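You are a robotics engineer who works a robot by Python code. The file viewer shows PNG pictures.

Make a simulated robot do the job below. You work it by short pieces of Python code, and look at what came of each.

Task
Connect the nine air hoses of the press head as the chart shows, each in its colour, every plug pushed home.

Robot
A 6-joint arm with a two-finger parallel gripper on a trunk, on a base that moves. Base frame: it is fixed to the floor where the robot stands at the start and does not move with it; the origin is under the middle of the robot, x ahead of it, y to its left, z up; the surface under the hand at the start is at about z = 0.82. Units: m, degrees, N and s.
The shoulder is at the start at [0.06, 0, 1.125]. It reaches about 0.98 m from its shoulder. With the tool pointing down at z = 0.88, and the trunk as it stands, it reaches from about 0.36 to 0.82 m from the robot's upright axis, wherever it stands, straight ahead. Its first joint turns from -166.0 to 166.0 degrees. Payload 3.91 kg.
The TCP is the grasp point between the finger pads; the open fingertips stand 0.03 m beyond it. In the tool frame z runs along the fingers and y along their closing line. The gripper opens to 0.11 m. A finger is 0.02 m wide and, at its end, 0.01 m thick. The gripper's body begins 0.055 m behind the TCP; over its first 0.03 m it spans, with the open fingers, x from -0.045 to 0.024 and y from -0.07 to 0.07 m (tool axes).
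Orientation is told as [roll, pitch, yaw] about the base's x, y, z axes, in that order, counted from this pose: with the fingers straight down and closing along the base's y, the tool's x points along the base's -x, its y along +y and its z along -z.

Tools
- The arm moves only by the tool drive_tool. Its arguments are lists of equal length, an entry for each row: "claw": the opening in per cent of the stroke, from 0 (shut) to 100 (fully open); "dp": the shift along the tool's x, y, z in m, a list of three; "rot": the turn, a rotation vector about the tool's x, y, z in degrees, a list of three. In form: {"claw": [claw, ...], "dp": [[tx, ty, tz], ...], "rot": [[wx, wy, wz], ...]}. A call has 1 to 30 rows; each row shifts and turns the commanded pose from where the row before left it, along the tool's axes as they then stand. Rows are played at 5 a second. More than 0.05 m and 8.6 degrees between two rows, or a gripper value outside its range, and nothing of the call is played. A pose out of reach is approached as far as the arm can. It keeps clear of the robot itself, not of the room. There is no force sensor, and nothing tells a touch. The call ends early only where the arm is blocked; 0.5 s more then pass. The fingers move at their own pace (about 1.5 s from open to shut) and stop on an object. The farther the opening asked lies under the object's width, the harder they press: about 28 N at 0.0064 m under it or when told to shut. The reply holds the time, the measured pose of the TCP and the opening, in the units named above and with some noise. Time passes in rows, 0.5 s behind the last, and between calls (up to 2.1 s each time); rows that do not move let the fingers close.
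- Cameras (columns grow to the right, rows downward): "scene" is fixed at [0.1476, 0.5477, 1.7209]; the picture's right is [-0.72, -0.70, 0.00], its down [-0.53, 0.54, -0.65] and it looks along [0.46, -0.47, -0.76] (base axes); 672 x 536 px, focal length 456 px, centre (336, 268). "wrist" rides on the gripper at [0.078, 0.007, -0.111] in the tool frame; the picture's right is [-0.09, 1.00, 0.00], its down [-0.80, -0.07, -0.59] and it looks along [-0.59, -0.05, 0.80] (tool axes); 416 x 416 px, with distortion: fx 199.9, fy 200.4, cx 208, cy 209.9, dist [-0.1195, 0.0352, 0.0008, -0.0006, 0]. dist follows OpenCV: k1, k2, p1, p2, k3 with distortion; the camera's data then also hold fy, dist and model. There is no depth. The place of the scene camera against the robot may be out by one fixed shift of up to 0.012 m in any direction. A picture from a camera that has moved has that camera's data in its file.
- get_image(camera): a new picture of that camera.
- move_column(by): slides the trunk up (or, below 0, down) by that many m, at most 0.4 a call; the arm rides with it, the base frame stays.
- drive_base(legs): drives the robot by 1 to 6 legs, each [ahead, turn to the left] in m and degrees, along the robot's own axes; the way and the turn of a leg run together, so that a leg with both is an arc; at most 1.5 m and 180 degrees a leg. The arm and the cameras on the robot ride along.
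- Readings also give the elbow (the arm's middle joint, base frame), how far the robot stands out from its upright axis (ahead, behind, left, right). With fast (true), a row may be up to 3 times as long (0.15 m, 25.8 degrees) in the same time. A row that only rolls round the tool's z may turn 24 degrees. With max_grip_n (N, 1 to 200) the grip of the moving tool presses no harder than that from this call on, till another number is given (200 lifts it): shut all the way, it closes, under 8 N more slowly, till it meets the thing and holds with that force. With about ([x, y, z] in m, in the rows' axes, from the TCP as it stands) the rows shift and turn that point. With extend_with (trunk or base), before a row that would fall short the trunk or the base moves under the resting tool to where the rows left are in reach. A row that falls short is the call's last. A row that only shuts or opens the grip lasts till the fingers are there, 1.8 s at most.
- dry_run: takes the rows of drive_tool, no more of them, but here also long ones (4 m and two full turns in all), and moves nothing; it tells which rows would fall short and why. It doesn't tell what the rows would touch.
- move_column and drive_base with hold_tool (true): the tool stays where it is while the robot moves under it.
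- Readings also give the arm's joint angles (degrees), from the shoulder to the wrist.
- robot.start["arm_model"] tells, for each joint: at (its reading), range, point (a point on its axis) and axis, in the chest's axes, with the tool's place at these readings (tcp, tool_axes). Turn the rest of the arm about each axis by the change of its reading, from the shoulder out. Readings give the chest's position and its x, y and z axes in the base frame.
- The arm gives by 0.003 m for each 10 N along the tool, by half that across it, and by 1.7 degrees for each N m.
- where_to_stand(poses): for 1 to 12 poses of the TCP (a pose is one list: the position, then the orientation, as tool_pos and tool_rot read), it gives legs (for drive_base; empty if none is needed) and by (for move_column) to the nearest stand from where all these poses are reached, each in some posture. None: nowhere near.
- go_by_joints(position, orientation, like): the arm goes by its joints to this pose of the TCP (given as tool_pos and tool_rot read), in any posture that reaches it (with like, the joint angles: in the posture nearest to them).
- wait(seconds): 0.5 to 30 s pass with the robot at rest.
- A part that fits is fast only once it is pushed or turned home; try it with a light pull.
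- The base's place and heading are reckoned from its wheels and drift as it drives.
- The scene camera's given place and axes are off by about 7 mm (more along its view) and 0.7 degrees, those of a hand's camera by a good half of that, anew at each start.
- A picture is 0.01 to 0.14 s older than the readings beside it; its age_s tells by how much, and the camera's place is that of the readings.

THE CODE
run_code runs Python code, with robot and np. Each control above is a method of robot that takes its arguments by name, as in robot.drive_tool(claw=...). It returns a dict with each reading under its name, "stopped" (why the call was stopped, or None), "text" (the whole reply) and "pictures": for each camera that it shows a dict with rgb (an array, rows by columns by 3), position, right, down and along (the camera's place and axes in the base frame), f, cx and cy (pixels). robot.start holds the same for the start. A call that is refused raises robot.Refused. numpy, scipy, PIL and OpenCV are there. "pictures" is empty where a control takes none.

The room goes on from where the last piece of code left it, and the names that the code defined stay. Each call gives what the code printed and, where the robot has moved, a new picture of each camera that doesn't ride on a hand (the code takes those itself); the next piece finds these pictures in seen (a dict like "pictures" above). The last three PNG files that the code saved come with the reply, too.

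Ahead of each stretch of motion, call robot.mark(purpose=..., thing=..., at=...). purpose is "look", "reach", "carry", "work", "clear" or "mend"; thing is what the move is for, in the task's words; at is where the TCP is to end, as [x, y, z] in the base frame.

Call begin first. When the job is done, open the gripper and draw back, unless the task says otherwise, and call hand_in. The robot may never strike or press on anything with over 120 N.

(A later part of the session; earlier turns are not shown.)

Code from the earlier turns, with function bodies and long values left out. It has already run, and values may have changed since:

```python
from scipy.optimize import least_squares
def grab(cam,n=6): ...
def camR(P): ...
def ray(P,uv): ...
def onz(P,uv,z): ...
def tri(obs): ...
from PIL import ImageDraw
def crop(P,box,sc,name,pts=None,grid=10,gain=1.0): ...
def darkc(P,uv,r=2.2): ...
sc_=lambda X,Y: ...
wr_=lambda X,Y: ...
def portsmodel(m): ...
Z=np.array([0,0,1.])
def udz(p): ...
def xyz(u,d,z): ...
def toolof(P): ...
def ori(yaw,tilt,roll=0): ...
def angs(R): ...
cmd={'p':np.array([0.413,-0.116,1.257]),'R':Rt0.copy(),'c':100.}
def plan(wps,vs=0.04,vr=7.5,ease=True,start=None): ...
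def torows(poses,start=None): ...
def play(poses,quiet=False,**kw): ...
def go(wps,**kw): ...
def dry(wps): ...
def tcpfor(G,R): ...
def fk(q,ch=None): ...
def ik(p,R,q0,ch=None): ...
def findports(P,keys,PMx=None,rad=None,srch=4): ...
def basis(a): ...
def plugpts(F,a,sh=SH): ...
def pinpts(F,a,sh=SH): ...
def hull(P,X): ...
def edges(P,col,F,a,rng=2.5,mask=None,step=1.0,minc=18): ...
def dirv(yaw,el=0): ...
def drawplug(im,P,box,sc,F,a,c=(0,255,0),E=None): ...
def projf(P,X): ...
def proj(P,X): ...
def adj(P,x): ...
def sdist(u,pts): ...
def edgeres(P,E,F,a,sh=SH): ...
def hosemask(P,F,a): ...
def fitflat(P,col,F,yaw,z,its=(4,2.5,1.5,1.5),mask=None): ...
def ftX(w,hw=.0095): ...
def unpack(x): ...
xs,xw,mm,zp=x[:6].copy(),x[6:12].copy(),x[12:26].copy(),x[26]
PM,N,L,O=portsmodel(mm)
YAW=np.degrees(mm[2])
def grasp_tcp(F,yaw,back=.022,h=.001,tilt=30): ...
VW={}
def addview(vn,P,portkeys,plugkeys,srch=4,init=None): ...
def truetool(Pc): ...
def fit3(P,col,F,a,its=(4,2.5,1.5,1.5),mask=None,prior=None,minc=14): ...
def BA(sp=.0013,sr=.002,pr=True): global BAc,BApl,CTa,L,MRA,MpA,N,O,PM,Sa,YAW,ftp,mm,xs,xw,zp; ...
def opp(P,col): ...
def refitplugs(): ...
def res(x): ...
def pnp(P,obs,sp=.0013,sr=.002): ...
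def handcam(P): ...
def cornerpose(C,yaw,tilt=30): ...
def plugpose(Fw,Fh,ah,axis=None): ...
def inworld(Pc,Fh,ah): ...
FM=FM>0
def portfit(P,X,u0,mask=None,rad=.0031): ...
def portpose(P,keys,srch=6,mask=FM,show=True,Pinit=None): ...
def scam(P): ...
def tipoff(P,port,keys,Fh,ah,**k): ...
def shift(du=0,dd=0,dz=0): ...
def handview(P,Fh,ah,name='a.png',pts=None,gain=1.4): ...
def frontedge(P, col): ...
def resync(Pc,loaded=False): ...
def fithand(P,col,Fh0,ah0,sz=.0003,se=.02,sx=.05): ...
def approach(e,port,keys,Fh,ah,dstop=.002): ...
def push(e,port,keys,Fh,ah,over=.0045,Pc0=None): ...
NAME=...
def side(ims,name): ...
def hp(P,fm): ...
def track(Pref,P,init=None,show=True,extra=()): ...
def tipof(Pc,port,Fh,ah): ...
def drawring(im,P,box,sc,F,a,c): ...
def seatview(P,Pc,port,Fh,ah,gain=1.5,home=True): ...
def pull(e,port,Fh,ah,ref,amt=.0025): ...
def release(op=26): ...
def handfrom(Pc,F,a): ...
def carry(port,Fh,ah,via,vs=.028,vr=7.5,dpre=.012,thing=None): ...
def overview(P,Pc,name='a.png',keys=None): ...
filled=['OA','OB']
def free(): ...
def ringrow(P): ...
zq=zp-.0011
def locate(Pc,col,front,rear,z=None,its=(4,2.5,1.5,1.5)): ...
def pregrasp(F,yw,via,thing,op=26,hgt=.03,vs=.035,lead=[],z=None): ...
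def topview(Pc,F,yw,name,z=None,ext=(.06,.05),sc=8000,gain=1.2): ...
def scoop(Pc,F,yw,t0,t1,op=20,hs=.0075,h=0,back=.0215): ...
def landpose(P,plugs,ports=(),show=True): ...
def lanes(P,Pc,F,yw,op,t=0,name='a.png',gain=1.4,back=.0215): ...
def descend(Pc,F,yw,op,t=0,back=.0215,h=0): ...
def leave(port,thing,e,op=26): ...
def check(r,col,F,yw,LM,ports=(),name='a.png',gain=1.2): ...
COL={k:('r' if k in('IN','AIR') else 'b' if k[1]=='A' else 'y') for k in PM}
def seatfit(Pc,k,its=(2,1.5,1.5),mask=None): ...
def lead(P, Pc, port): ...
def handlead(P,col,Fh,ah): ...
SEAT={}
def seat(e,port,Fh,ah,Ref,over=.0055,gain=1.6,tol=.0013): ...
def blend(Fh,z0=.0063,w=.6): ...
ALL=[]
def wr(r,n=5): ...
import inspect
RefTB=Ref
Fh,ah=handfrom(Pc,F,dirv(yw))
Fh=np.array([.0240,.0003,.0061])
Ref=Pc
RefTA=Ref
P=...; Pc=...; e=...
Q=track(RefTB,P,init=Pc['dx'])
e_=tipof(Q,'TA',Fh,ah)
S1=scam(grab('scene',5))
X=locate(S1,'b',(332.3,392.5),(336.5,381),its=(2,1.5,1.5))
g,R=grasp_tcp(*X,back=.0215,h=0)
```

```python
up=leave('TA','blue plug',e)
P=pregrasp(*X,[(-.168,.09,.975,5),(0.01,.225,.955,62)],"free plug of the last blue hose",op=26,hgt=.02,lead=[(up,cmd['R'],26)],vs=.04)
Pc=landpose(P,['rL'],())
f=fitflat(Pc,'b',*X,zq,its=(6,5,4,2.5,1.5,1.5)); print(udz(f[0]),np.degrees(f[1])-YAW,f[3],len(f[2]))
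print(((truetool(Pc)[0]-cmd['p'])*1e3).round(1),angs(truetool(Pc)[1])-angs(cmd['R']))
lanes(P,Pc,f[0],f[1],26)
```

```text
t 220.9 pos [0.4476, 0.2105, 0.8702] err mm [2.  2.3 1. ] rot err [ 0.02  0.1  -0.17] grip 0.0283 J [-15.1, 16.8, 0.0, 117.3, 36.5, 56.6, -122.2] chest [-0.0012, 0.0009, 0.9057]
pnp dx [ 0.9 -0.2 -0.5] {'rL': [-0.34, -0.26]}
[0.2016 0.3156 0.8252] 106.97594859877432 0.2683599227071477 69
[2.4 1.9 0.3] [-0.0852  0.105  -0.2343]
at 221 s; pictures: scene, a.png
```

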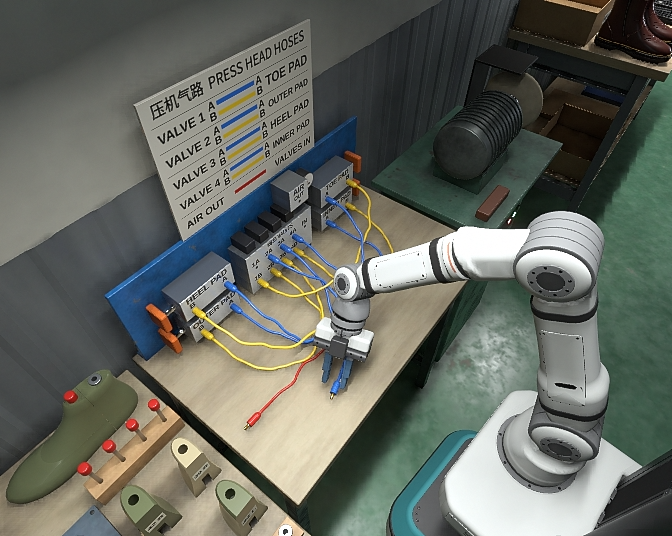

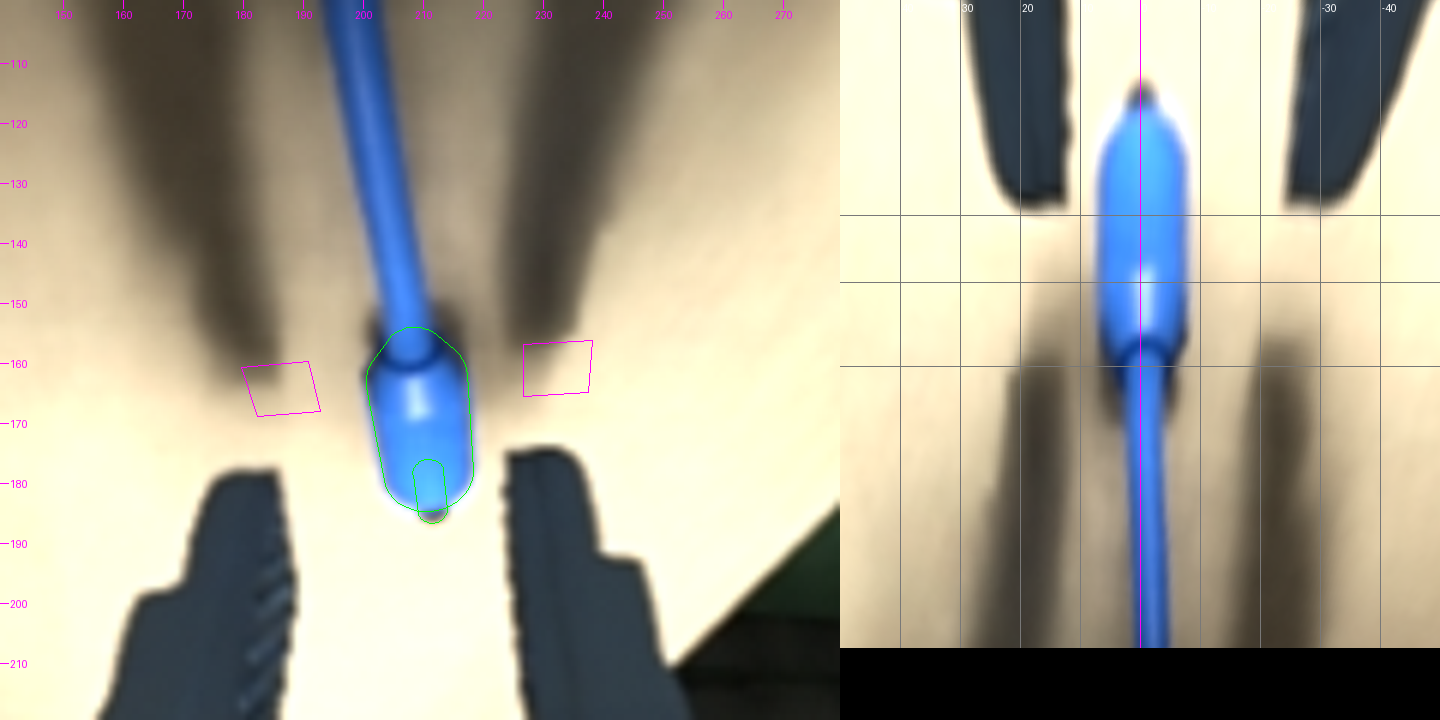

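```python
F,yw=f[0],f[1]
r=descend(Pc,F,yw,26,back=.022)
P=wr(r); Pc=landpose(P,['rL'],()); Fh,ah=handfrom(Pc,F,dirv(yw)); print(Fh); Fh=blend(Fh); print(Fh,handlead(P,'b',Fh,ah))
side([seatview(P,None,None,Fh,ah,1.2,home=False)],'a.png')
```

```text
t 222.4 pos [0.4423, 0.2117, 0.8501] err mm [-0.6 -0.5  0.9] rot err [0.16 0.2  0.  ] grip 0.0137 J [-15.6, 18.1, 0.0, 119.2, 37.9, 54.0, -124.0] chest [-0.0014, 0.0007, 0.9057]
pnp dx [ 0.9 -0.4 -1.1] {'rL': [-0.32, -0.49]}
true-cmd [-0.5 -0.7  0.7] in hand [22.4 -0.8  6.3] [-0.1 -0. ]
[0.0224 0.0003 0.0063]
[0.0224 0.0003 0.0063] -0.5
at 222 s; pictures: scene, a.png
```

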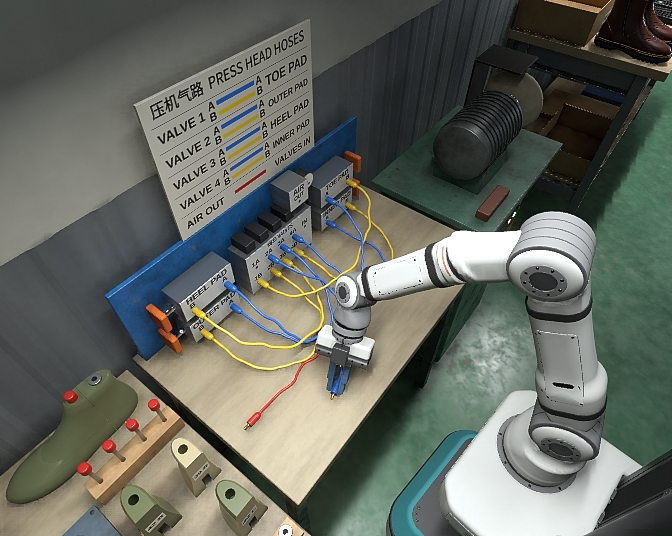

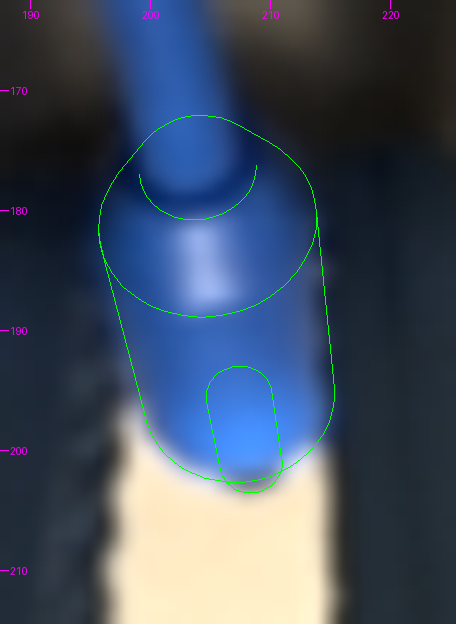

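```python
Fh=np.array([.0218,.0003,.0061]); print(handlead(P,'b',Fh,ah))
cmd['p']=truetool(Pc)[0]-Z*.0005
P=carry('1A',Fh,ah,[(.168,.295,.87,98),(.128,.215,.94,55),(.096,.12,.942,10),(.089,.07,.914,0)],thing="blue hose plug",vs=.033)
e,Pc=tipoff(P,'1A',free(),Fh,ah); Ref=Pc
crop(P,(0,0,416,330),3.0,'a.png',grid=20,pts=proj(Pc,np.array([PM[k] for k in Pc['ob']])))
print(handlead(P,'b',Fh,ah))
```

```text
-0.0
t 226.4 pos [0.7062, 0.1566, 0.9308] err mm [ 0.9  1.5 -0. ] rot err [0.19 0.28 0.43] grip 0.0137 J [-14.7, 27.0, 0.0, 90.3, -6.8, 32.7, 12.9] chest [-0.0011, 0.0009, 0.9057]
pnp dx [-0.2 -0.5  0.1] {'1A': [-0.01, -0.05], 'IN': [0.0, 0.06]}
tip-port u,d,z mm [ 1.72 12.09  0.88] axis [0.1 0.3]
-0.2
at 226 s; pictures: scene, a.png
```

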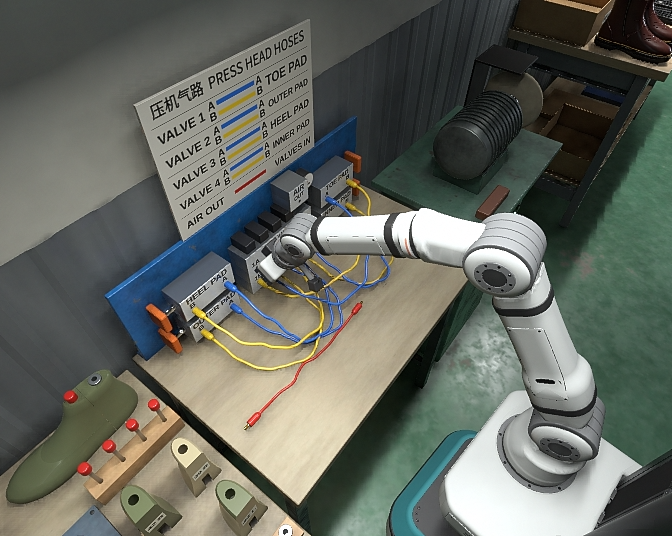

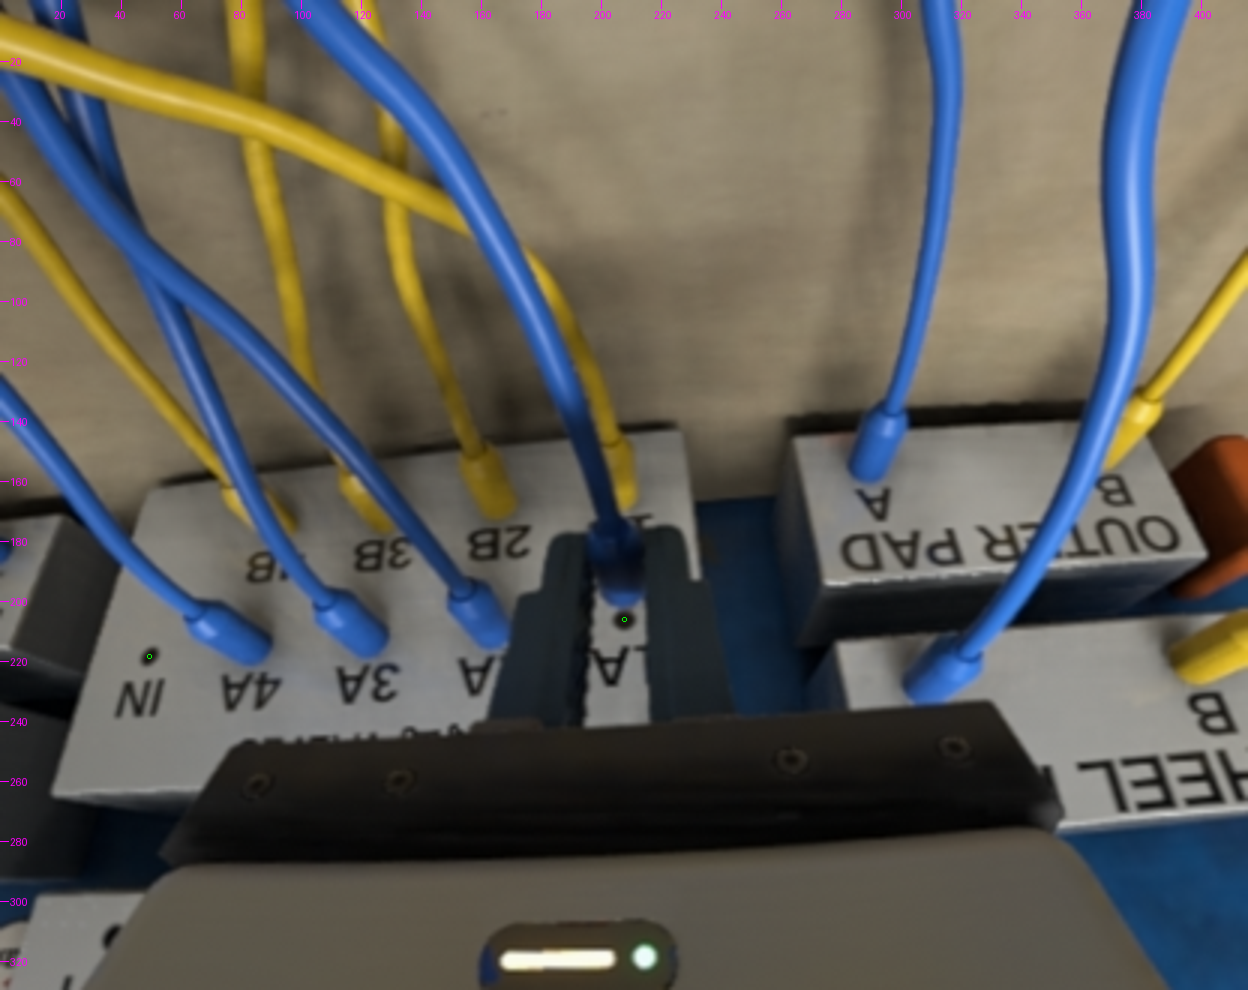

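```python
Ref1A=Ref
print({k:lead(P,Pc,k) for k in ['2B','3A','2A','4A','OA','HA','1B']})
e,Pc,P=seat(e,'1A',Fh,ah,Ref)
```

```text
{'2B': np.float64(-0.8), '3A': np.float64(-0.1), '2A': np.float64(-0.1), '4A': np.float64(-0.5), 'OA': np.float64(-0.1), 'HA': np.float64(-1.0), '1B': np.float64(-0.2)}
tip-port u,d,z mm [-0.87  2.89 -0.37] axis [-0.3  0.2]
tip-port u,d,z mm [ -0.05 -12.38  -0.39] axis [-0.2 -0.3]
pushed: commanded d -18.5 measured -12.4 lead px -0.6 grip 0.0137
tip-port u,d,z mm [ -0.04 -13.66  -0.43] axis [-0.3 -0.3]
pressed on: gained mm 1.29 lead px -0.0
tip-port u,d,z mm [ -0.05 -14.41  -0.44] axis [-0.3 -0.6]
pressed on: gained mm 0.75 lead px 0.5
seated and held: False
at 229 s; pictures: scene, a.png
```

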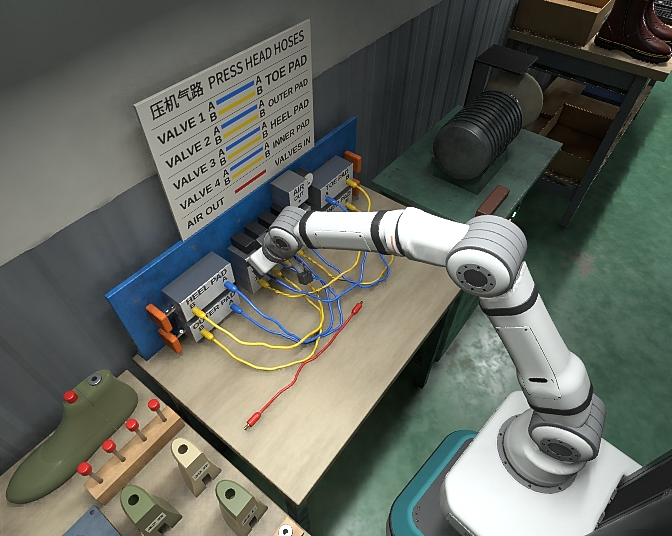

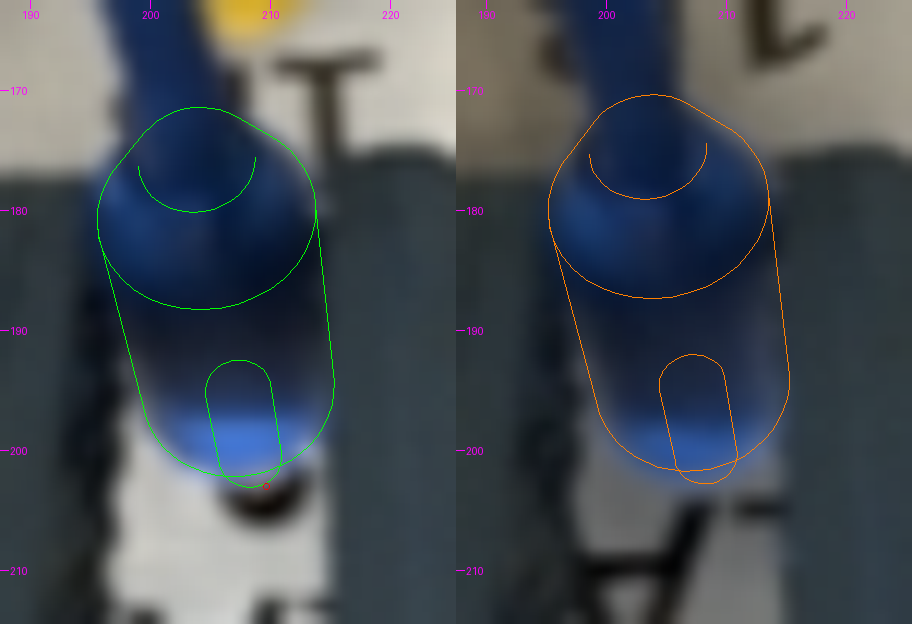

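```python
def presson(e,port,Fh,ah,Ref,n=2,amt=.0014):
    for it in range(n):
        r=play([(shift(0,-amt,.0002),cmd['R'],0)],quiet=True); P=wr(r); Pc=track(Ref,P,show=False); e3=tipof(Pc,port,Fh,ah); gain=e[1]-e3[1]; print('pressed on: gained mm',round(gain*1e3,2),'lead px',lead(P,Pc,port),'handlead',handlead(P,COL[port],Fh,ah)); e=e3
        if gain<.00035: break
    SEAT[port]=(P,Pc); return e,Pc,P,gain<.00035
e,Pc,P,ok=presson(e,'1A',Fh,ah,Ref)
if ok:
    d0=e[1]; e,Pc,P=pull(e,'1A',Fh,ah,Ref,amt=.003); print('held',abs(e[1]-d0)<.0005, lead(P,Pc,'1A'))
side([seatview(P,Pc,'1A',Fh,ah,1.6)],'a.png')
```

```text
tip-port u,d,z mm [ -0.03 -14.42  -0.48] axis [-0.2 -0.9]
pressed on: gained mm 0.01 lead px 0.6 handlead 0.1
track dx [ 0.1  0.3 -0.4] rms 0.027 {'1A': 231, '1B': 95, '2A': 385, '2B': 642, '3A': 971, '3B': 556, '4A': 958, '4B': 350, 'IN': 1658, 'OA': 984, 'OB': 225, 'HA': 65, 'HB': 87}
tip-port u,d,z mm [  0.01 -14.29  -0.31] axis [-0.2  0.5]
pulled: commanded d -11.4 measured -14.3 grip 0.0137 chest [0.001, 0.0008, 0.9049]
held True 0.2
at 230 s; pictures: scene, a.png
```

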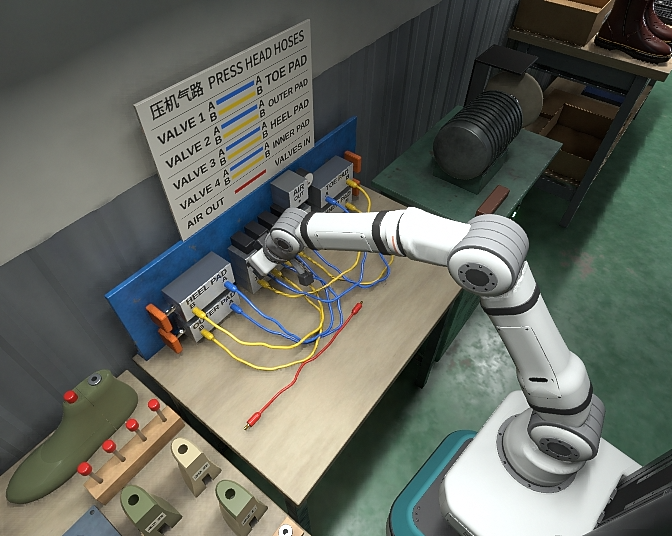

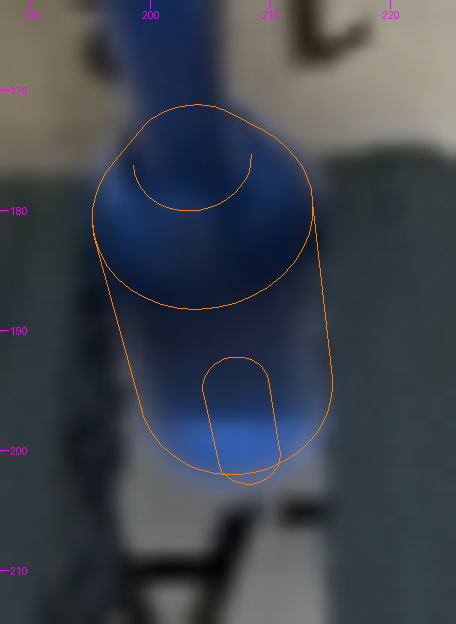

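```python
filled.append('1A')
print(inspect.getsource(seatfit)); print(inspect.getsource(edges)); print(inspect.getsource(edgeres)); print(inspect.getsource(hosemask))
for i,Q in enumerate(ALL): print(i,Q['read']['time_s'],udz(Q['position']).round(3),np.round(angs(truetool(adj(Q,xw))[1])-[YAW,0,0]),len(Q['filled']))
print(type(VW), list(VW) if isinstance(VW,dict) else len(VW))
```

```text
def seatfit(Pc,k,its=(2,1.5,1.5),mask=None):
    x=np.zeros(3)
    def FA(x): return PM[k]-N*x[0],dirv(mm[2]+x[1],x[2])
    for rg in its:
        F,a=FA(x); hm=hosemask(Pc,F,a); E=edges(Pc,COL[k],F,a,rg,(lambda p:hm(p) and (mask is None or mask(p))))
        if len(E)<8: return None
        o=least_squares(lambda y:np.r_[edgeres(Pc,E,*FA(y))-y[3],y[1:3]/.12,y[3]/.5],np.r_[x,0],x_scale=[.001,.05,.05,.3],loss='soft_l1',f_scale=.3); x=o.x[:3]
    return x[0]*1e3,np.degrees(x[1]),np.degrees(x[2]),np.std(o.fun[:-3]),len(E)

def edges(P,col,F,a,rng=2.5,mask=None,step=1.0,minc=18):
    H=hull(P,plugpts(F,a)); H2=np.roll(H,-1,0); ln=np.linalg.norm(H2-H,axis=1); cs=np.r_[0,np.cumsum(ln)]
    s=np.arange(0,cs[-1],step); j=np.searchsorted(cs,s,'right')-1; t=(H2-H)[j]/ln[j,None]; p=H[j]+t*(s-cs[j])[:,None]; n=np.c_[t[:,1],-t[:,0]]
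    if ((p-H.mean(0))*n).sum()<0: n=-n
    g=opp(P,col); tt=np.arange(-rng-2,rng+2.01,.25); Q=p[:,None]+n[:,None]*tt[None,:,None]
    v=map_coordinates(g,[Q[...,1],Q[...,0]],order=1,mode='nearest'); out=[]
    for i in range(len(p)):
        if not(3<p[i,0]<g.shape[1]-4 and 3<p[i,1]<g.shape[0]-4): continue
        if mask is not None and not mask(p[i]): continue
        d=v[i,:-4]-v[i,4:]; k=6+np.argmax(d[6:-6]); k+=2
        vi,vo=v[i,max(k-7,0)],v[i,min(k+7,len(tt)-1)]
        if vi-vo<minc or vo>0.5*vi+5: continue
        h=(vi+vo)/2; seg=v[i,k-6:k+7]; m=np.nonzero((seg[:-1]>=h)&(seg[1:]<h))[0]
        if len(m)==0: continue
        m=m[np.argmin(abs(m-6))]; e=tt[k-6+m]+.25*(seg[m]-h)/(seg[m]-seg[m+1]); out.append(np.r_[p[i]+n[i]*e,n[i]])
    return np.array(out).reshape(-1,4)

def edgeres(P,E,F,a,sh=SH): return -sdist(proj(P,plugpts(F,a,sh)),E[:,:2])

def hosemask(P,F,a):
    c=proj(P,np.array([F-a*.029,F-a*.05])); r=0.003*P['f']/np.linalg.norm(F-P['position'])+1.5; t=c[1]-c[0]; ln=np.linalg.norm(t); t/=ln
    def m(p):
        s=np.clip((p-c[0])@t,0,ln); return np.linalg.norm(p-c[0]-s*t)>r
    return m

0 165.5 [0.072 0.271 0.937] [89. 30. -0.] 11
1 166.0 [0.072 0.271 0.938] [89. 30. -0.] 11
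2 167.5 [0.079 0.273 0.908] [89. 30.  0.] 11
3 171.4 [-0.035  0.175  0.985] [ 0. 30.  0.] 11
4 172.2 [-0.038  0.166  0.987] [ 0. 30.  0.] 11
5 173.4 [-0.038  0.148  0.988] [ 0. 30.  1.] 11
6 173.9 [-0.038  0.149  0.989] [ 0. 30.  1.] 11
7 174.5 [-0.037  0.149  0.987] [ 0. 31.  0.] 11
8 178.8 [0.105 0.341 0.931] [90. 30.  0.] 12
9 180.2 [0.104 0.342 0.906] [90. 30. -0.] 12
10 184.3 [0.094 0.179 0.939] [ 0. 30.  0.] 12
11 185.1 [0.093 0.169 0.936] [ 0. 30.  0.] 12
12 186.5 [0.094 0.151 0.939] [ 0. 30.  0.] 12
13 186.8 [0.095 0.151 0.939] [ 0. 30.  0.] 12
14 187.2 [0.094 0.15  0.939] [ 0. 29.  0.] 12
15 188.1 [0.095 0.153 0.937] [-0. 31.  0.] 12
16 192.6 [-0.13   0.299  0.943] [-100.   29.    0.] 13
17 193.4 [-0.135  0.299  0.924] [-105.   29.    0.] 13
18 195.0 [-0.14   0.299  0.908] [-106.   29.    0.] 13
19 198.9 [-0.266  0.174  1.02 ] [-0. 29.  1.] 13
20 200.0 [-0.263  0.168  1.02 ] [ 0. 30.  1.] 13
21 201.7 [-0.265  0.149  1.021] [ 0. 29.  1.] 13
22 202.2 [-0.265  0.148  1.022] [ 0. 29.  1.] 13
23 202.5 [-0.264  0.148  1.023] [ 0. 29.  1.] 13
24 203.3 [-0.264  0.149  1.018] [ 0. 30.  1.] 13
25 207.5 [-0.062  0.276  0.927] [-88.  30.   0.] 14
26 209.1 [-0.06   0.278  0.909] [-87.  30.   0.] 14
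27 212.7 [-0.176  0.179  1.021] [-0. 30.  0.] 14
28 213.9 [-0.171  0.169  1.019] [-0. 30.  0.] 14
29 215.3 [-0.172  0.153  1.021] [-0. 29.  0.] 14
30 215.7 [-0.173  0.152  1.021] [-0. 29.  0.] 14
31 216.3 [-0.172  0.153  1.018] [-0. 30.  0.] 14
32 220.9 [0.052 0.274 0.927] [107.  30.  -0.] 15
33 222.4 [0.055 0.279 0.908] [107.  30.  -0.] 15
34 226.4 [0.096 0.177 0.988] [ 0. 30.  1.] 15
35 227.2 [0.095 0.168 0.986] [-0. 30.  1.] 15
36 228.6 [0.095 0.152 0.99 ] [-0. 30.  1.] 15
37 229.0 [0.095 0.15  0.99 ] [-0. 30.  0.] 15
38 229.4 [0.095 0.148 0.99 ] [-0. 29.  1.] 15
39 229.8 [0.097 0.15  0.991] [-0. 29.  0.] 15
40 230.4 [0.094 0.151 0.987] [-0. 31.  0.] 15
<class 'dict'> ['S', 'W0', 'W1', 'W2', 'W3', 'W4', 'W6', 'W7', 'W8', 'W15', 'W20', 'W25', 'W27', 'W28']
at 230 s; pictures: none, as the robot has not moved
```

```python
def posed(i,ref):
    return track(ref,ALL[i],show=False)
Ref1B=portpose(ALL[10],['1B','IN'],show=False)
Ref4A=portpose(ALL[3],[k for k in PM if k not in ALL[3]['filled']],show=False)
VIEWS={3:Ref4A,10:Ref1B,19:RefTB,27:RefTA,34:Ref1A}
for i0,rng_ in ((3,(4,7)),(10,(11,15)),(19,(20,24)),(27,(28,31)),(34,(35,40))):
    for i in rng_: VIEWS[i]=posed(i,VIEWS[i0])
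notF=lambda p: not FM[int(p[1]),int(p[0])]
res={}
for i in sorted(VIEWS):
    Q=VIEWS[i]; out={}
    for k in ALL[i]['filled']:
        u=proj(Q,PM[k])
        if not(8<u[0]<408 and 8<u[1]<408) or FM[int(u[1]),int(u[0])] or abs(udz(PM[k])[0]-udz(Q['position'])[0])>.23: continue
        try: s=seatfit(Q,k,mask=notF)
        except Exception as ex: s=None
        if s: out[k]=s; res.setdefault(k,[]).append((i,)+tuple(s))
for k in res:
    print(k); 
    for t in res[k]: print('   ',np.round(t,2))
```

```text
OA
    [ 3.    1.27  8.99 -0.67  0.57 45.  ]
    [10.    0.64 -0.04  1.89  0.57 66.  ]
    [11.    1.08  0.71  1.62  0.59 72.  ]
    [15.    0.57 -1.47  3.12  0.56 84.  ]
    [34.    0.14 -1.64  0.95  0.51 65.  ]
    [35.    0.02 -2.01  1.11  0.49 70.  ]
    [40.    0.39  0.06 -1.11  0.54 79.  ]
2B
    [ 3.    1.3  -1.28 -2.48  0.36 65.  ]
    [ 4.    1.47 -1.35 -1.45  0.38 68.  ]
    [ 7.    0.79 -4.96  3.51  0.42 83.  ]
    [11.   -0.48  2.14  0.77  0.23 47.  ]
    [15.    0.67  1.3   0.6   0.28 74.  ]
    [27.    1.55 -4.24 -1.86  0.4  61.  ]
    [28.    0.99 -2.16 -0.76  0.24 56.  ]
    [34.    1.15  0.46 -2.18  0.18 60.  ]
    [35.    1.4   0.78 -2.08  0.39 64.  ]
    [40.    1.38  2.61  1.15  0.33 74.  ]
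3B
    [ 3.    1.03 -1.08 -4.26  0.31 59.  ]
    [ 4.    1.14 -1.2  -3.4   0.38 64.  ]
    [ 7.    0.52 -2.34  0.14  0.47 75.  ]
    [10.   -0.26  0.66 -0.79  0.31 63.  ]
    [11.    0.49 -1.29 -1.84  0.31 68.  ]
    [15.   -0.5   0.04  0.07  0.3  78.  ]
    [27.    0.1  -2.06  2.01  0.52 41.  ]
    [28.    0.24 -2.26  1.33  0.54 42.  ]
    [31.   -0.   -1.58  1.48  0.53 51.  ]
    [34.   -0.19 -0.33 -2.56  0.4  33.  ]
    [35.   -0.33  1.19  0.39  0.31 37.  ]
    [40.   -0.42  1.32  0.11  0.39 44.  ]
3A
    [ 3.    0.13 -0.87 -0.81  0.32 61.  ]
    [ 4.    0.45 -0.19 -1.15  0.36 65.  ]
    [ 7.    0.08 -0.55  0.27  0.36 75.  ]
    [27.    0.5   0.09 -0.78  0.19 80.  ]
    [28.    0.45 -0.29 -0.33  0.19 86.  ]
    [31.    0.25 -0.86  0.69  0.21 77.  ]
    [34.    0.19 -1.49 -1.11  0.2  65.  ]
    [35.    0.13 -1.07 -0.73  0.19 69.  ]
    [40.   -0.19 -0.01  0.6   0.18 80.  ]
2A
    [ 3.    0.72  1.88 -3.26  0.23 65.  ]
    [ 4.    0.72  1.75 -2.8   0.27 71.  ]
    [ 7.    0.48  1.48 -2.29  0.23 80.  ]
    [34.   -0.71  1.38 -1.56  0.2  41.  ]
    [35.   -1.2   2.81  0.04  0.24 47.  ]
    [40.   -0.36  2.06  0.27  0.26 75.  ]
4B
    [ 3.    0.07  0.46  1.68  0.37 30.  ]
    [ 4.   -8.55 -9.16 33.89  0.42 69.  ]
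    [ 7.    0.2  -1.22  5.22  0.37 40.  ]
    [10.    2.33 -3.03 -2.41  1.04 54.  ]
    [11.    0.7  -2.01 -2.65  0.7  68.  ]
    [15.   -0.77  1.46 -2.44  0.93 77.  ]
    [19.    0.39 -0.14  0.53  0.22 61.  ]
    [20.    0.36  0.49  0.06  0.2  57.  ]
    [27.    0.57 -2.44  1.15  0.28 68.  ]
    [28.    0.49 -2.94  2.15  0.24 73.  ]
    [31.    0.84 -1.21  0.25  0.28 81.  ]
    [34.    1.22 -2.19 -2.52  0.43 36.  ]
    [35.    1.07 -0.31 -0.76  0.42 40.  ]
    [40.    0.29 -0.67  1.41  0.7  42.  ]
IA
    [ 3.    0.37  2.2  -0.75  0.49 67.  ]
    [ 4.    0.14  3.17  0.01  0.49 73.  ]
    [ 7.    0.29  1.78 -1.02  0.53 79.  ]
    [19.    0.83  1.16 -5.34  0.47 62.  ]
    [20.    0.55  0.67 -5.    0.47 65.  ]
    [24.    0.3   0.46 -4.31  0.43 75.  ]
    [27.    2.61  3.96 -7.38  0.63 43.  ]
    [28.    1.7  -1.22 -4.21  0.71 50.  ]
    [31.    0.92  0.71 -7.83  0.49 43.  ]
OB
    [10.    0.86  2.85 -0.77  0.41 81.  ]
    [11.    0.74  3.59 -0.85  0.27 72.  ]
    [15.    0.24  2.69  1.05  0.23 41.  ]
    [34.   -1.95 -6.5   1.07  1.13 56.  ]
    [35.   -3.37 -6.3  -1.67  0.91 40.  ]
    [40.    0.07  8.12 -0.93  0.64 56.  ]
4A
    [15.    0.96 -1.3   0.08  0.16 79.  ]
    [27.    0.79  0.48 -0.91  0.19 72.  ]
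    [28.    1.04  1.5  -1.87  0.18 75.  ]
    [31.    0.74  0.27 -0.44  0.21 86.  ]
    [34.    0.76 -1.14 -1.63  0.23 70.  ]
    [35.    0.5   0.42 -0.82  0.25 75.  ]
    [40.    0.6  -0.06 -0.53  0.26 86.  ]
IB
    [19.    1.61  1.45 -9.49  0.62 39.  ]
    [20.    0.57  1.35 -4.27  0.66 35.  ]
    [24.    0.52  0.69 -3.49  0.37 44.  ]
    [27.   -0.14  3.78  0.69  0.39 60.  ]
    [28.    0.27  3.39  0.54  0.43 64.  ]
    [31.    0.41  2.48 -0.27  0.38 70.  ]
TB
    [27.    1.14  3.64  3.38  0.63 68.  ]
    [28.    1.31  3.01  2.7   0.71 69.  ]
    [31.   -0.62  8.69  4.06  0.43 71.  ]
HA
    [34.    1.96  2.94 -2.61  0.23 47.  ]
    [35.    1.9   2.85 -2.48  0.21 59.  ]
    [40.    1.73  2.32 -1.83  0.31 81.  ]
HB
    [34.    0.65  1.73  1.06  0.32 55.  ]
1B
    [34.   -6.33 -3.3  24.67  1.09 61.  ]
    [35.   -1.54 -0.54  6.12  0.86 66.  ]
    [40.   -2.24 -1.99 10.73  0.95 76.  ]
at 230 s; pictures: none, as the robot has not moved
```

```python
def closeup(Q,k,sc=14,hw=(24,24),gain=1.3,gap=0):
    u=proj(Q,PM[k]-N*.011); box=np.array([int(u[0])-hw[0],int(u[1])-hw[1],int(u[0])+hw[0],int(u[1])+hw[1]])
    im=crop(Q,tuple(box),sc,None,gain=gain); d=ImageDraw.Draw(im)
    H=hull(Q,plugpts(PM[k]-N*gap,N)); pts=[tuple(v) for v in (H+.5-box[:2])*sc]; d.line(pts+pts[:1],fill=(255,0,255)); d.text((4,20),k,fill=(0,255,0)); return im
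side([closeup(VIEWS[34],k,sc=7) for k in ('HA','OA','2B','3A')],'a.png')
side([closeup(VIEWS[40],k,sc=7) for k in ('HA','OA','2B','3A')],'b.png')
side([closeup(VIEWS[3],k,sc=7) for k in ('2B','3B','3A','2A')],'c.png')
```

```text
at 230 s; pictures: a.png, b.png, c.png
```

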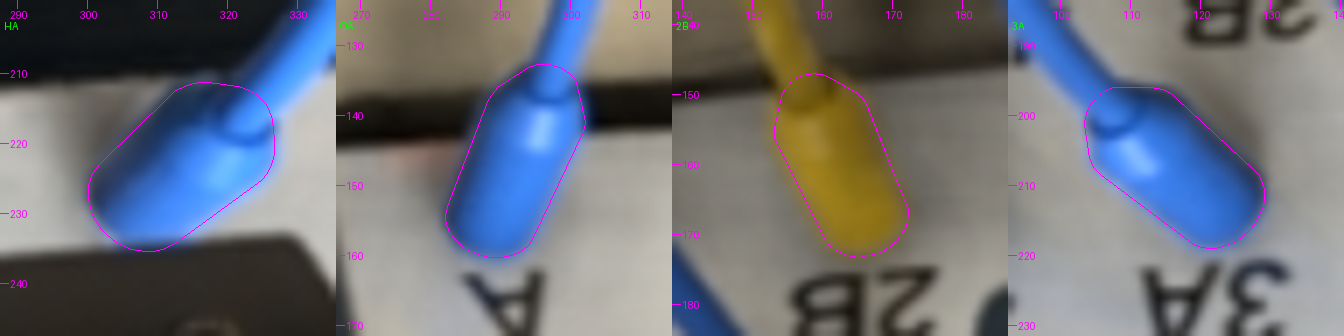

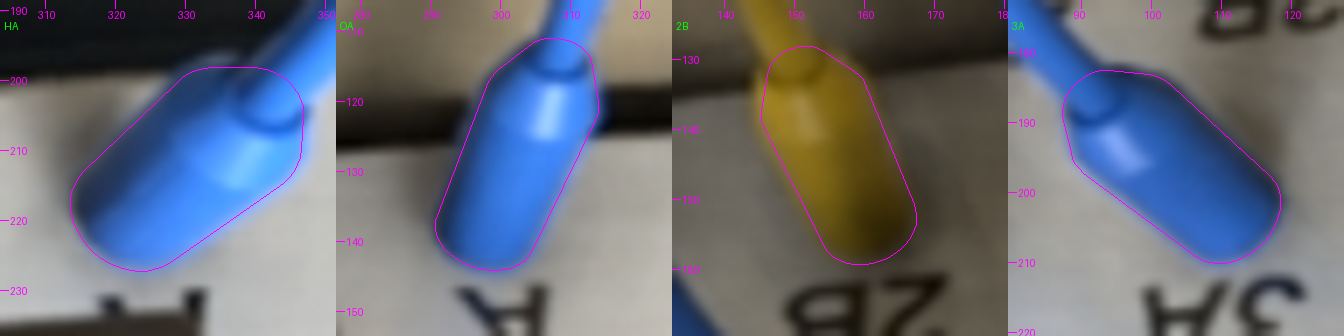

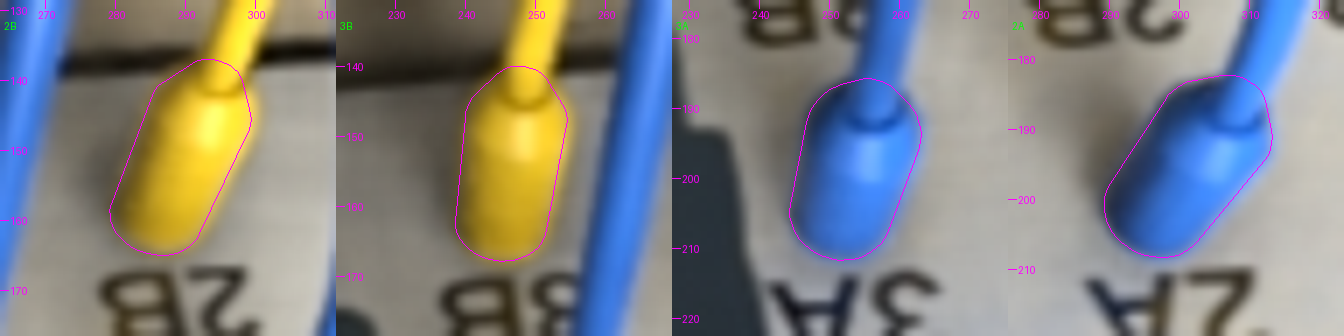

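```python
def multifit(k,views,its=(2,1.5,1.5),show=True):
    x=np.zeros(5)
    def FA(x): return PM[k]-N*x[0]+L*x[3]+Z*x[4],dirv(mm[2]+x[1],x[2])
    for rg in its:
        F,a=FA(x); Es=[]
        for Q in views:
            hm=hosemask(Q,F,a); E=edges(Q,COL[k],F,a,rg,(lambda p:hm(p) and notF(p))); Es.append(E)
        use=[(Q,E) for Q,E in zip(views,Es) if len(E)>25]
        fun=lambda y:np.r_[np.concatenate([edgeres(Q,E,*FA(y))-y[5+j] for j,(Q,E) in enumerate(use)]),y[1:3]/.1,y[3:5]/.00006,y[5:]/.3]
        o=least_squares(fun,np.r_[x,np.zeros(len(use))],x_scale=[.001,.05,.05,.001,.001]+[.3]*len(use),loss='soft_l1',f_scale=.25); x=o.x[:5]
    if show: print(k,'gap',round(x[0]*1e3,2),'yaw/pitch',np.degrees(x[1:3]).round(1),'du,dz',(x[3:]*1e3).round(2),'rms',round(np.std(o.fun[:-4-len(use)]),2),[len(E) for Q,E in use],o.x[5:].round(2))
    return x
V=lambda *a:[VIEWS[i] for i in a]
multifit('2B',V(3,4,27,28,34,35,15)); multifit('2B',V(3,27,34)); multifit('3B',V(3,4,10,11,15)); multifit('4B',V(19,20,27,28,31)); multifit('3A',V(3,4,27,28,34,35,40)); multifit('2A',V(3,4,7,40)); multifit('4A',V(15,27,28,34,35,40)); multifit('HA',V(34,35,40)); multifit('OA',V(10,11,34,35,40)); multifit('OB',V(10,11,15)); multifit('IA',V(3,4,7,19,20)); multifit('IB',V(27,28,31))
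for k,v in VW.items(): print(k,type(v), udz(v['position']).round(3) if isinstance(v,dict) else '')
```

```text
2B gap 1.74 yaw/pitch [-0.3 -1.5] du,dz [0.03 0.5 ] rms 0.3 [66, 68, 63, 55, 60, 64, 73] [-0.05 -0.07 -0.2  -0.15  0.    0.17  0.16]
2B gap 1.85 yaw/pitch [-0.3 -2.8] du,dz [0.02 0.37] rms 0.26 [65, 62, 61] [-0.09 -0.28 -0.02]
3B gap 0.57 yaw/pitch [-1.6 -1. ] du,dz [0.03 0.32] rms 0.32 [61, 65, 62, 67, 78] [-0.33 -0.35 -0.31 -0.27 -0.15]
4B gap 0.15 yaw/pitch [-3.2  2.8] du,dz [0.05 0.02] rms 0.26 [60, 57, 68, 72, 82] [-0.05 -0.11 -0.26 -0.31 -0.32]
3A gap 0.24 yaw/pitch [-0.6  0.4] du,dz [0.05 0.23] rms 0.22 [62, 66, 79, 86, 66, 69, 79] [ 0.01  0.03 -0.07 -0.06  0.02  0.02  0.05]
2A gap 0.37 yaw/pitch [ 0.9 -1.3] du,dz [0.02 0.16] rms 0.25 [67, 72, 81, 74] [-0.05 -0.04 -0.08  0.09]
4A gap 0.66 yaw/pitch [-0.   0.3] du,dz [-0.01  0.21] rms 0.24 [80, 71, 76, 70, 75, 86] [-0.03 -0.06 -0.05 -0.01  0.    0.01]
HA gap 1.88 yaw/pitch [ 2.8 -1.9] du,dz [0.01 0.14] rms 0.25 [48, 58, 82] [-0.17 -0.19 -0.3 ]
OA gap -0.26 yaw/pitch [-1.   1.9] du,dz [0.21 0.01] rms 0.58 [66, 72, 65, 71, 80] [-0.12 -0.2  -0.3  -0.24 -0.25]
OB gap 0.71 yaw/pitch [ 3.2 -0.3] du,dz [0.01 0.11] rms 0.32 [81, 71, 40] [-0.45 -0.47 -0.5 ]
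IA gap 0.59 yaw/pitch [-0.2 -1.8] du,dz [0.01 0.35] rms 0.5 [66, 70, 79, 64, 67] [-0.24 -0.22 -0.21 -0.17 -0.21]
IB gap -0.0 yaw/pitch [2.2 1.1] du,dz [-0.48  0.01] rms 0.3 [60, 64, 70] [-0.03 -0.1  -0.14]
Traceback (most recent call last):
  File "code124", line 15, in <module>
    for k,v in VW.items(): print(k,type(v), udz(v['position']).round(3) if isinstance(v,dict) else '')
                                                ~^^^^^^^^^^^^
KeyError: 'position'
at 230 s; pictures: none, as the robot has not moved
```

```python
Q=VIEWS[34]
def trace(Q,pts,zs):
    return [udz(onz(Q,np.array(p,float),z)).round(3).tolist() for p,z in zip(pts,zs)]
print('2A',trace(Q,[(152,192),(135,170),(120,151),(95,124),(60,97),(30,71)],[.906,.905,.904,.901,.896,.888]))
print('3A',trace(Q,[(106,197),(88,172),(72,140),(58,105)],[.906,.904,.90,.893]))
print('1A(then)',trace(Q,[(201,168),(188,130),(168,88),(145,48),(120,20)],[.906,.905,.903,.90,.897]))
print('HA',trace(Q,[(324,213),(345,185),(362,150),(374,105)],[.936,.935,.932,.925]))
Pn=ALL[40]
crop(Pn,(0,0,416,300),3,'w.png',grid=20)
S1=scam(grab('scene',5)); crop(S1,(230,230,410,380),6,'s.png',grid=10)
print(robot.start['arm_model'])
```

```text
2A [[0.044, 0.037, 0.906], [0.042, 0.068, 0.905], [0.041, 0.088, 0.904], [0.035, 0.108, 0.901], [0.024, 0.124, 0.896], [0.014, 0.133, 0.888]]
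3A [[0.002, 0.036, 0.906], [0.007, 0.071, 0.904], [0.014, 0.099, 0.9], [0.017, 0.118, 0.893]]
1A(then) [[0.089, 0.065, 0.906], [0.085, 0.1, 0.905], [0.08, 0.124, 0.903], [0.075, 0.14, 0.9], [0.069, 0.149, 0.897]]
HA [[0.179, 0.038, 0.936], [0.173, 0.079, 0.935], [0.167, 0.107, 0.932], [0.163, 0.126, 0.925]]
{'at': [18.09, -4.59, 0.0, 110.5, -0.03, 74.05, -18.03], 'range': [[-164.0, 164.0], [-84.0, 118.0], [0.0, 0.0], [2.0, 147.0], [-164.0, 164.0], [-115.0, 115.0], [-172.0, 172.0]], 'point': [[0.06, 0.0, -0.1598], [0.06, 0.0, 0.0002], [0.0508, 0.003, 0.1198], [0.0653, -0.0018, 0.4019], [0.1834, -0.0404, 0.4058], [0.4134, -0.1155, 0.3368], [0.4134, -0.1156, 0.2668]], 'axis': [[0.0, 0.0, -1.0], [0.3106, 0.9506, 0.0], [0.0, 0.0, 0.0], [0.3106, 0.9506, 0.0], [0.9141, -0.2987, -0.2742], [0.3104, 0.9506, -0.0004], [0.0005, -0.0007, -1.0]], 'slides': [False, False, False, False, False, False, False], 'tcp': [0.4135, -0.1156, 0.1318], 'tool_axes': [[-1.0, 0.001, -0.0005], [0.001, 1.0, -0.0007], [0.0005, -0.0007, -1.0]]}
at 230 s; pictures: w.png, s.png
```

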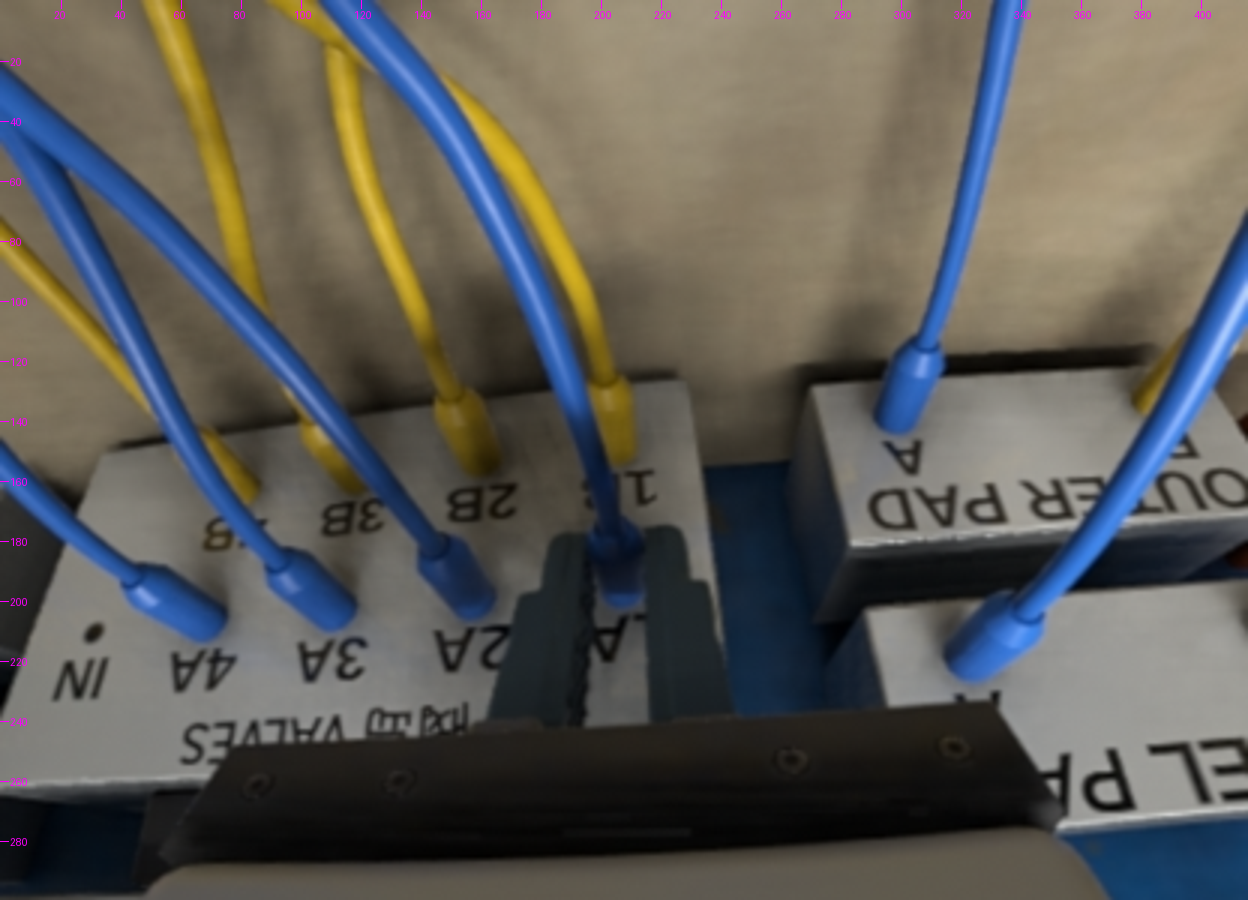

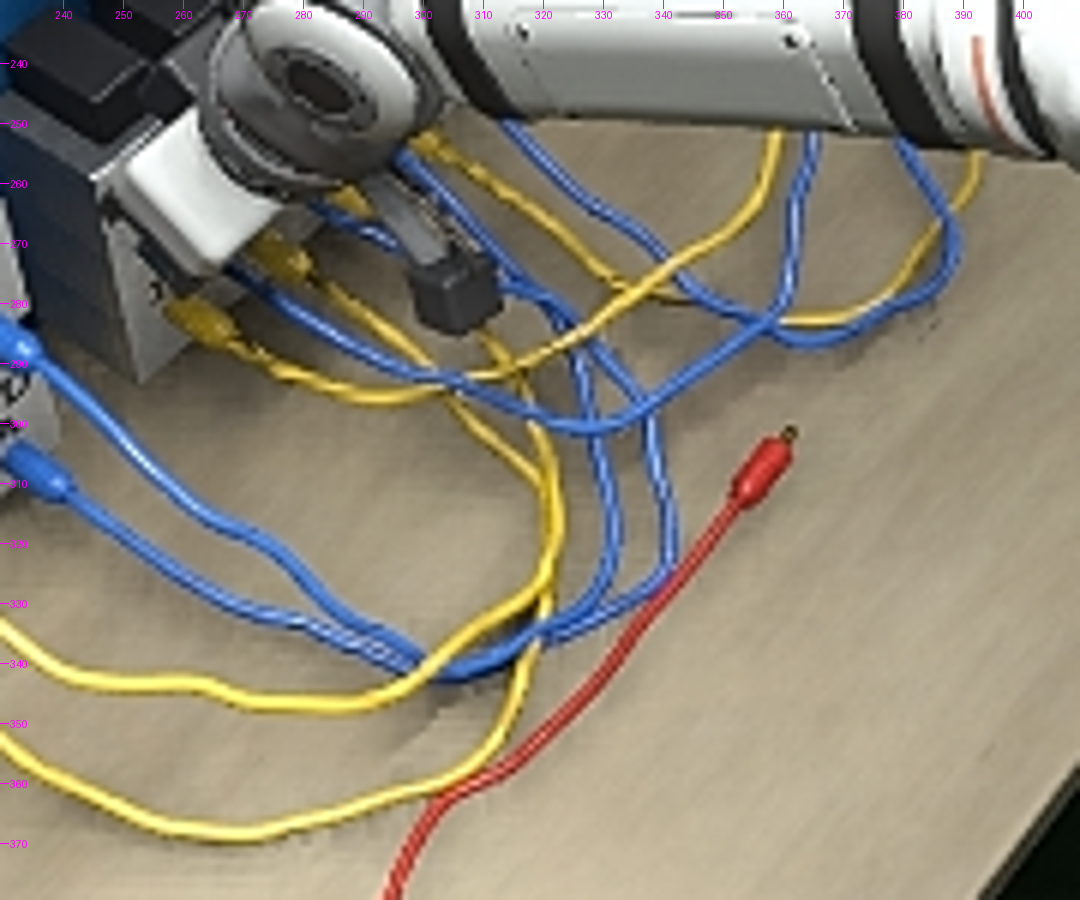

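```python
FhN=np.array([.0225,.0003,.0062]); ahN=np.array([1.,0,0])
def approach(port,via,lead,op=22,bk=.016,gap=.0015,vs=.035):
    g,R=plugpose(PM[port]-N*gap,FhN,ahN)
    robot.mark(purpose="reach",thing="plug in "+NAME[port]+", to press it fully home",at=[float(v) for v in g])
    ps_=plan(list(lead)+[(*cornerpose(xyz(*v[:3]),YAW+v[3]),op) for v in via]+[(g-R[:,2]*bk,R,op)],vs=vs,vr=7.5); r=play(ps_+[ps_[-1]]); return wr(r)
up=leave('1A','blue plug',e,op=22)
P=approach('HA',[(.112,.055,.955,0),(.165,.05,.965,0)],[(up,cmd['R'],22)])
Pc=track(Ref1A,P,init=np.zeros(3))
crop(P,(0,0,416,300),3,'w.png',grid=20,pts=proj(Pc,np.array([PM[k] for k in PM])))
for k in ('HA','HB','OA','OB','1A','2A','1B','2B'):
    try: print(k,np.round(seatfit(Pc,k,mask=notF),2))
    except Exception as ex: print(k,ex)
```

```text
t 232.9 pos [0.7089, 0.2464, 0.9748] err mm [-0.6 -1.9  0.2] rot err [-0.11  0.3   0.09] grip 0.0248 J [-23.3, 29.7, 0.0, 78.9, -12.4, 42.7, 24.0] chest [-0.0007, -0.0002, 0.9062]
track dx [ 0.5 -0.4 -0.8] rms 0.038 {'1A': 275, '1B': 104, '2A': 342, '2B': 355, '3A': 892, '3B': 55, '4A': 742, '4B': 8, 'OA': 463, 'OB': 476, 'HB': 667}
HA [-1.1   4.32  8.6   0.59 43.  ]
HB [-0.25 -1.32  6.09  0.47 73.  ]
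OA [ 2.35  4.1  -3.4   0.71 58.  ]
OB [ 0.53  2.89 -0.99  0.39 66.  ]
1A [ 0.3  -0.05 -0.7   0.16 68.  ]
2A [ 0.45  2.12 -2.33  0.3  72.  ]
1B [ 1.02  0.93 -1.01  0.35 65.  ]
2B [-0.44  9.74 -0.01  0.49 38.  ]
at 233 s; pictures: scene, w.png
```

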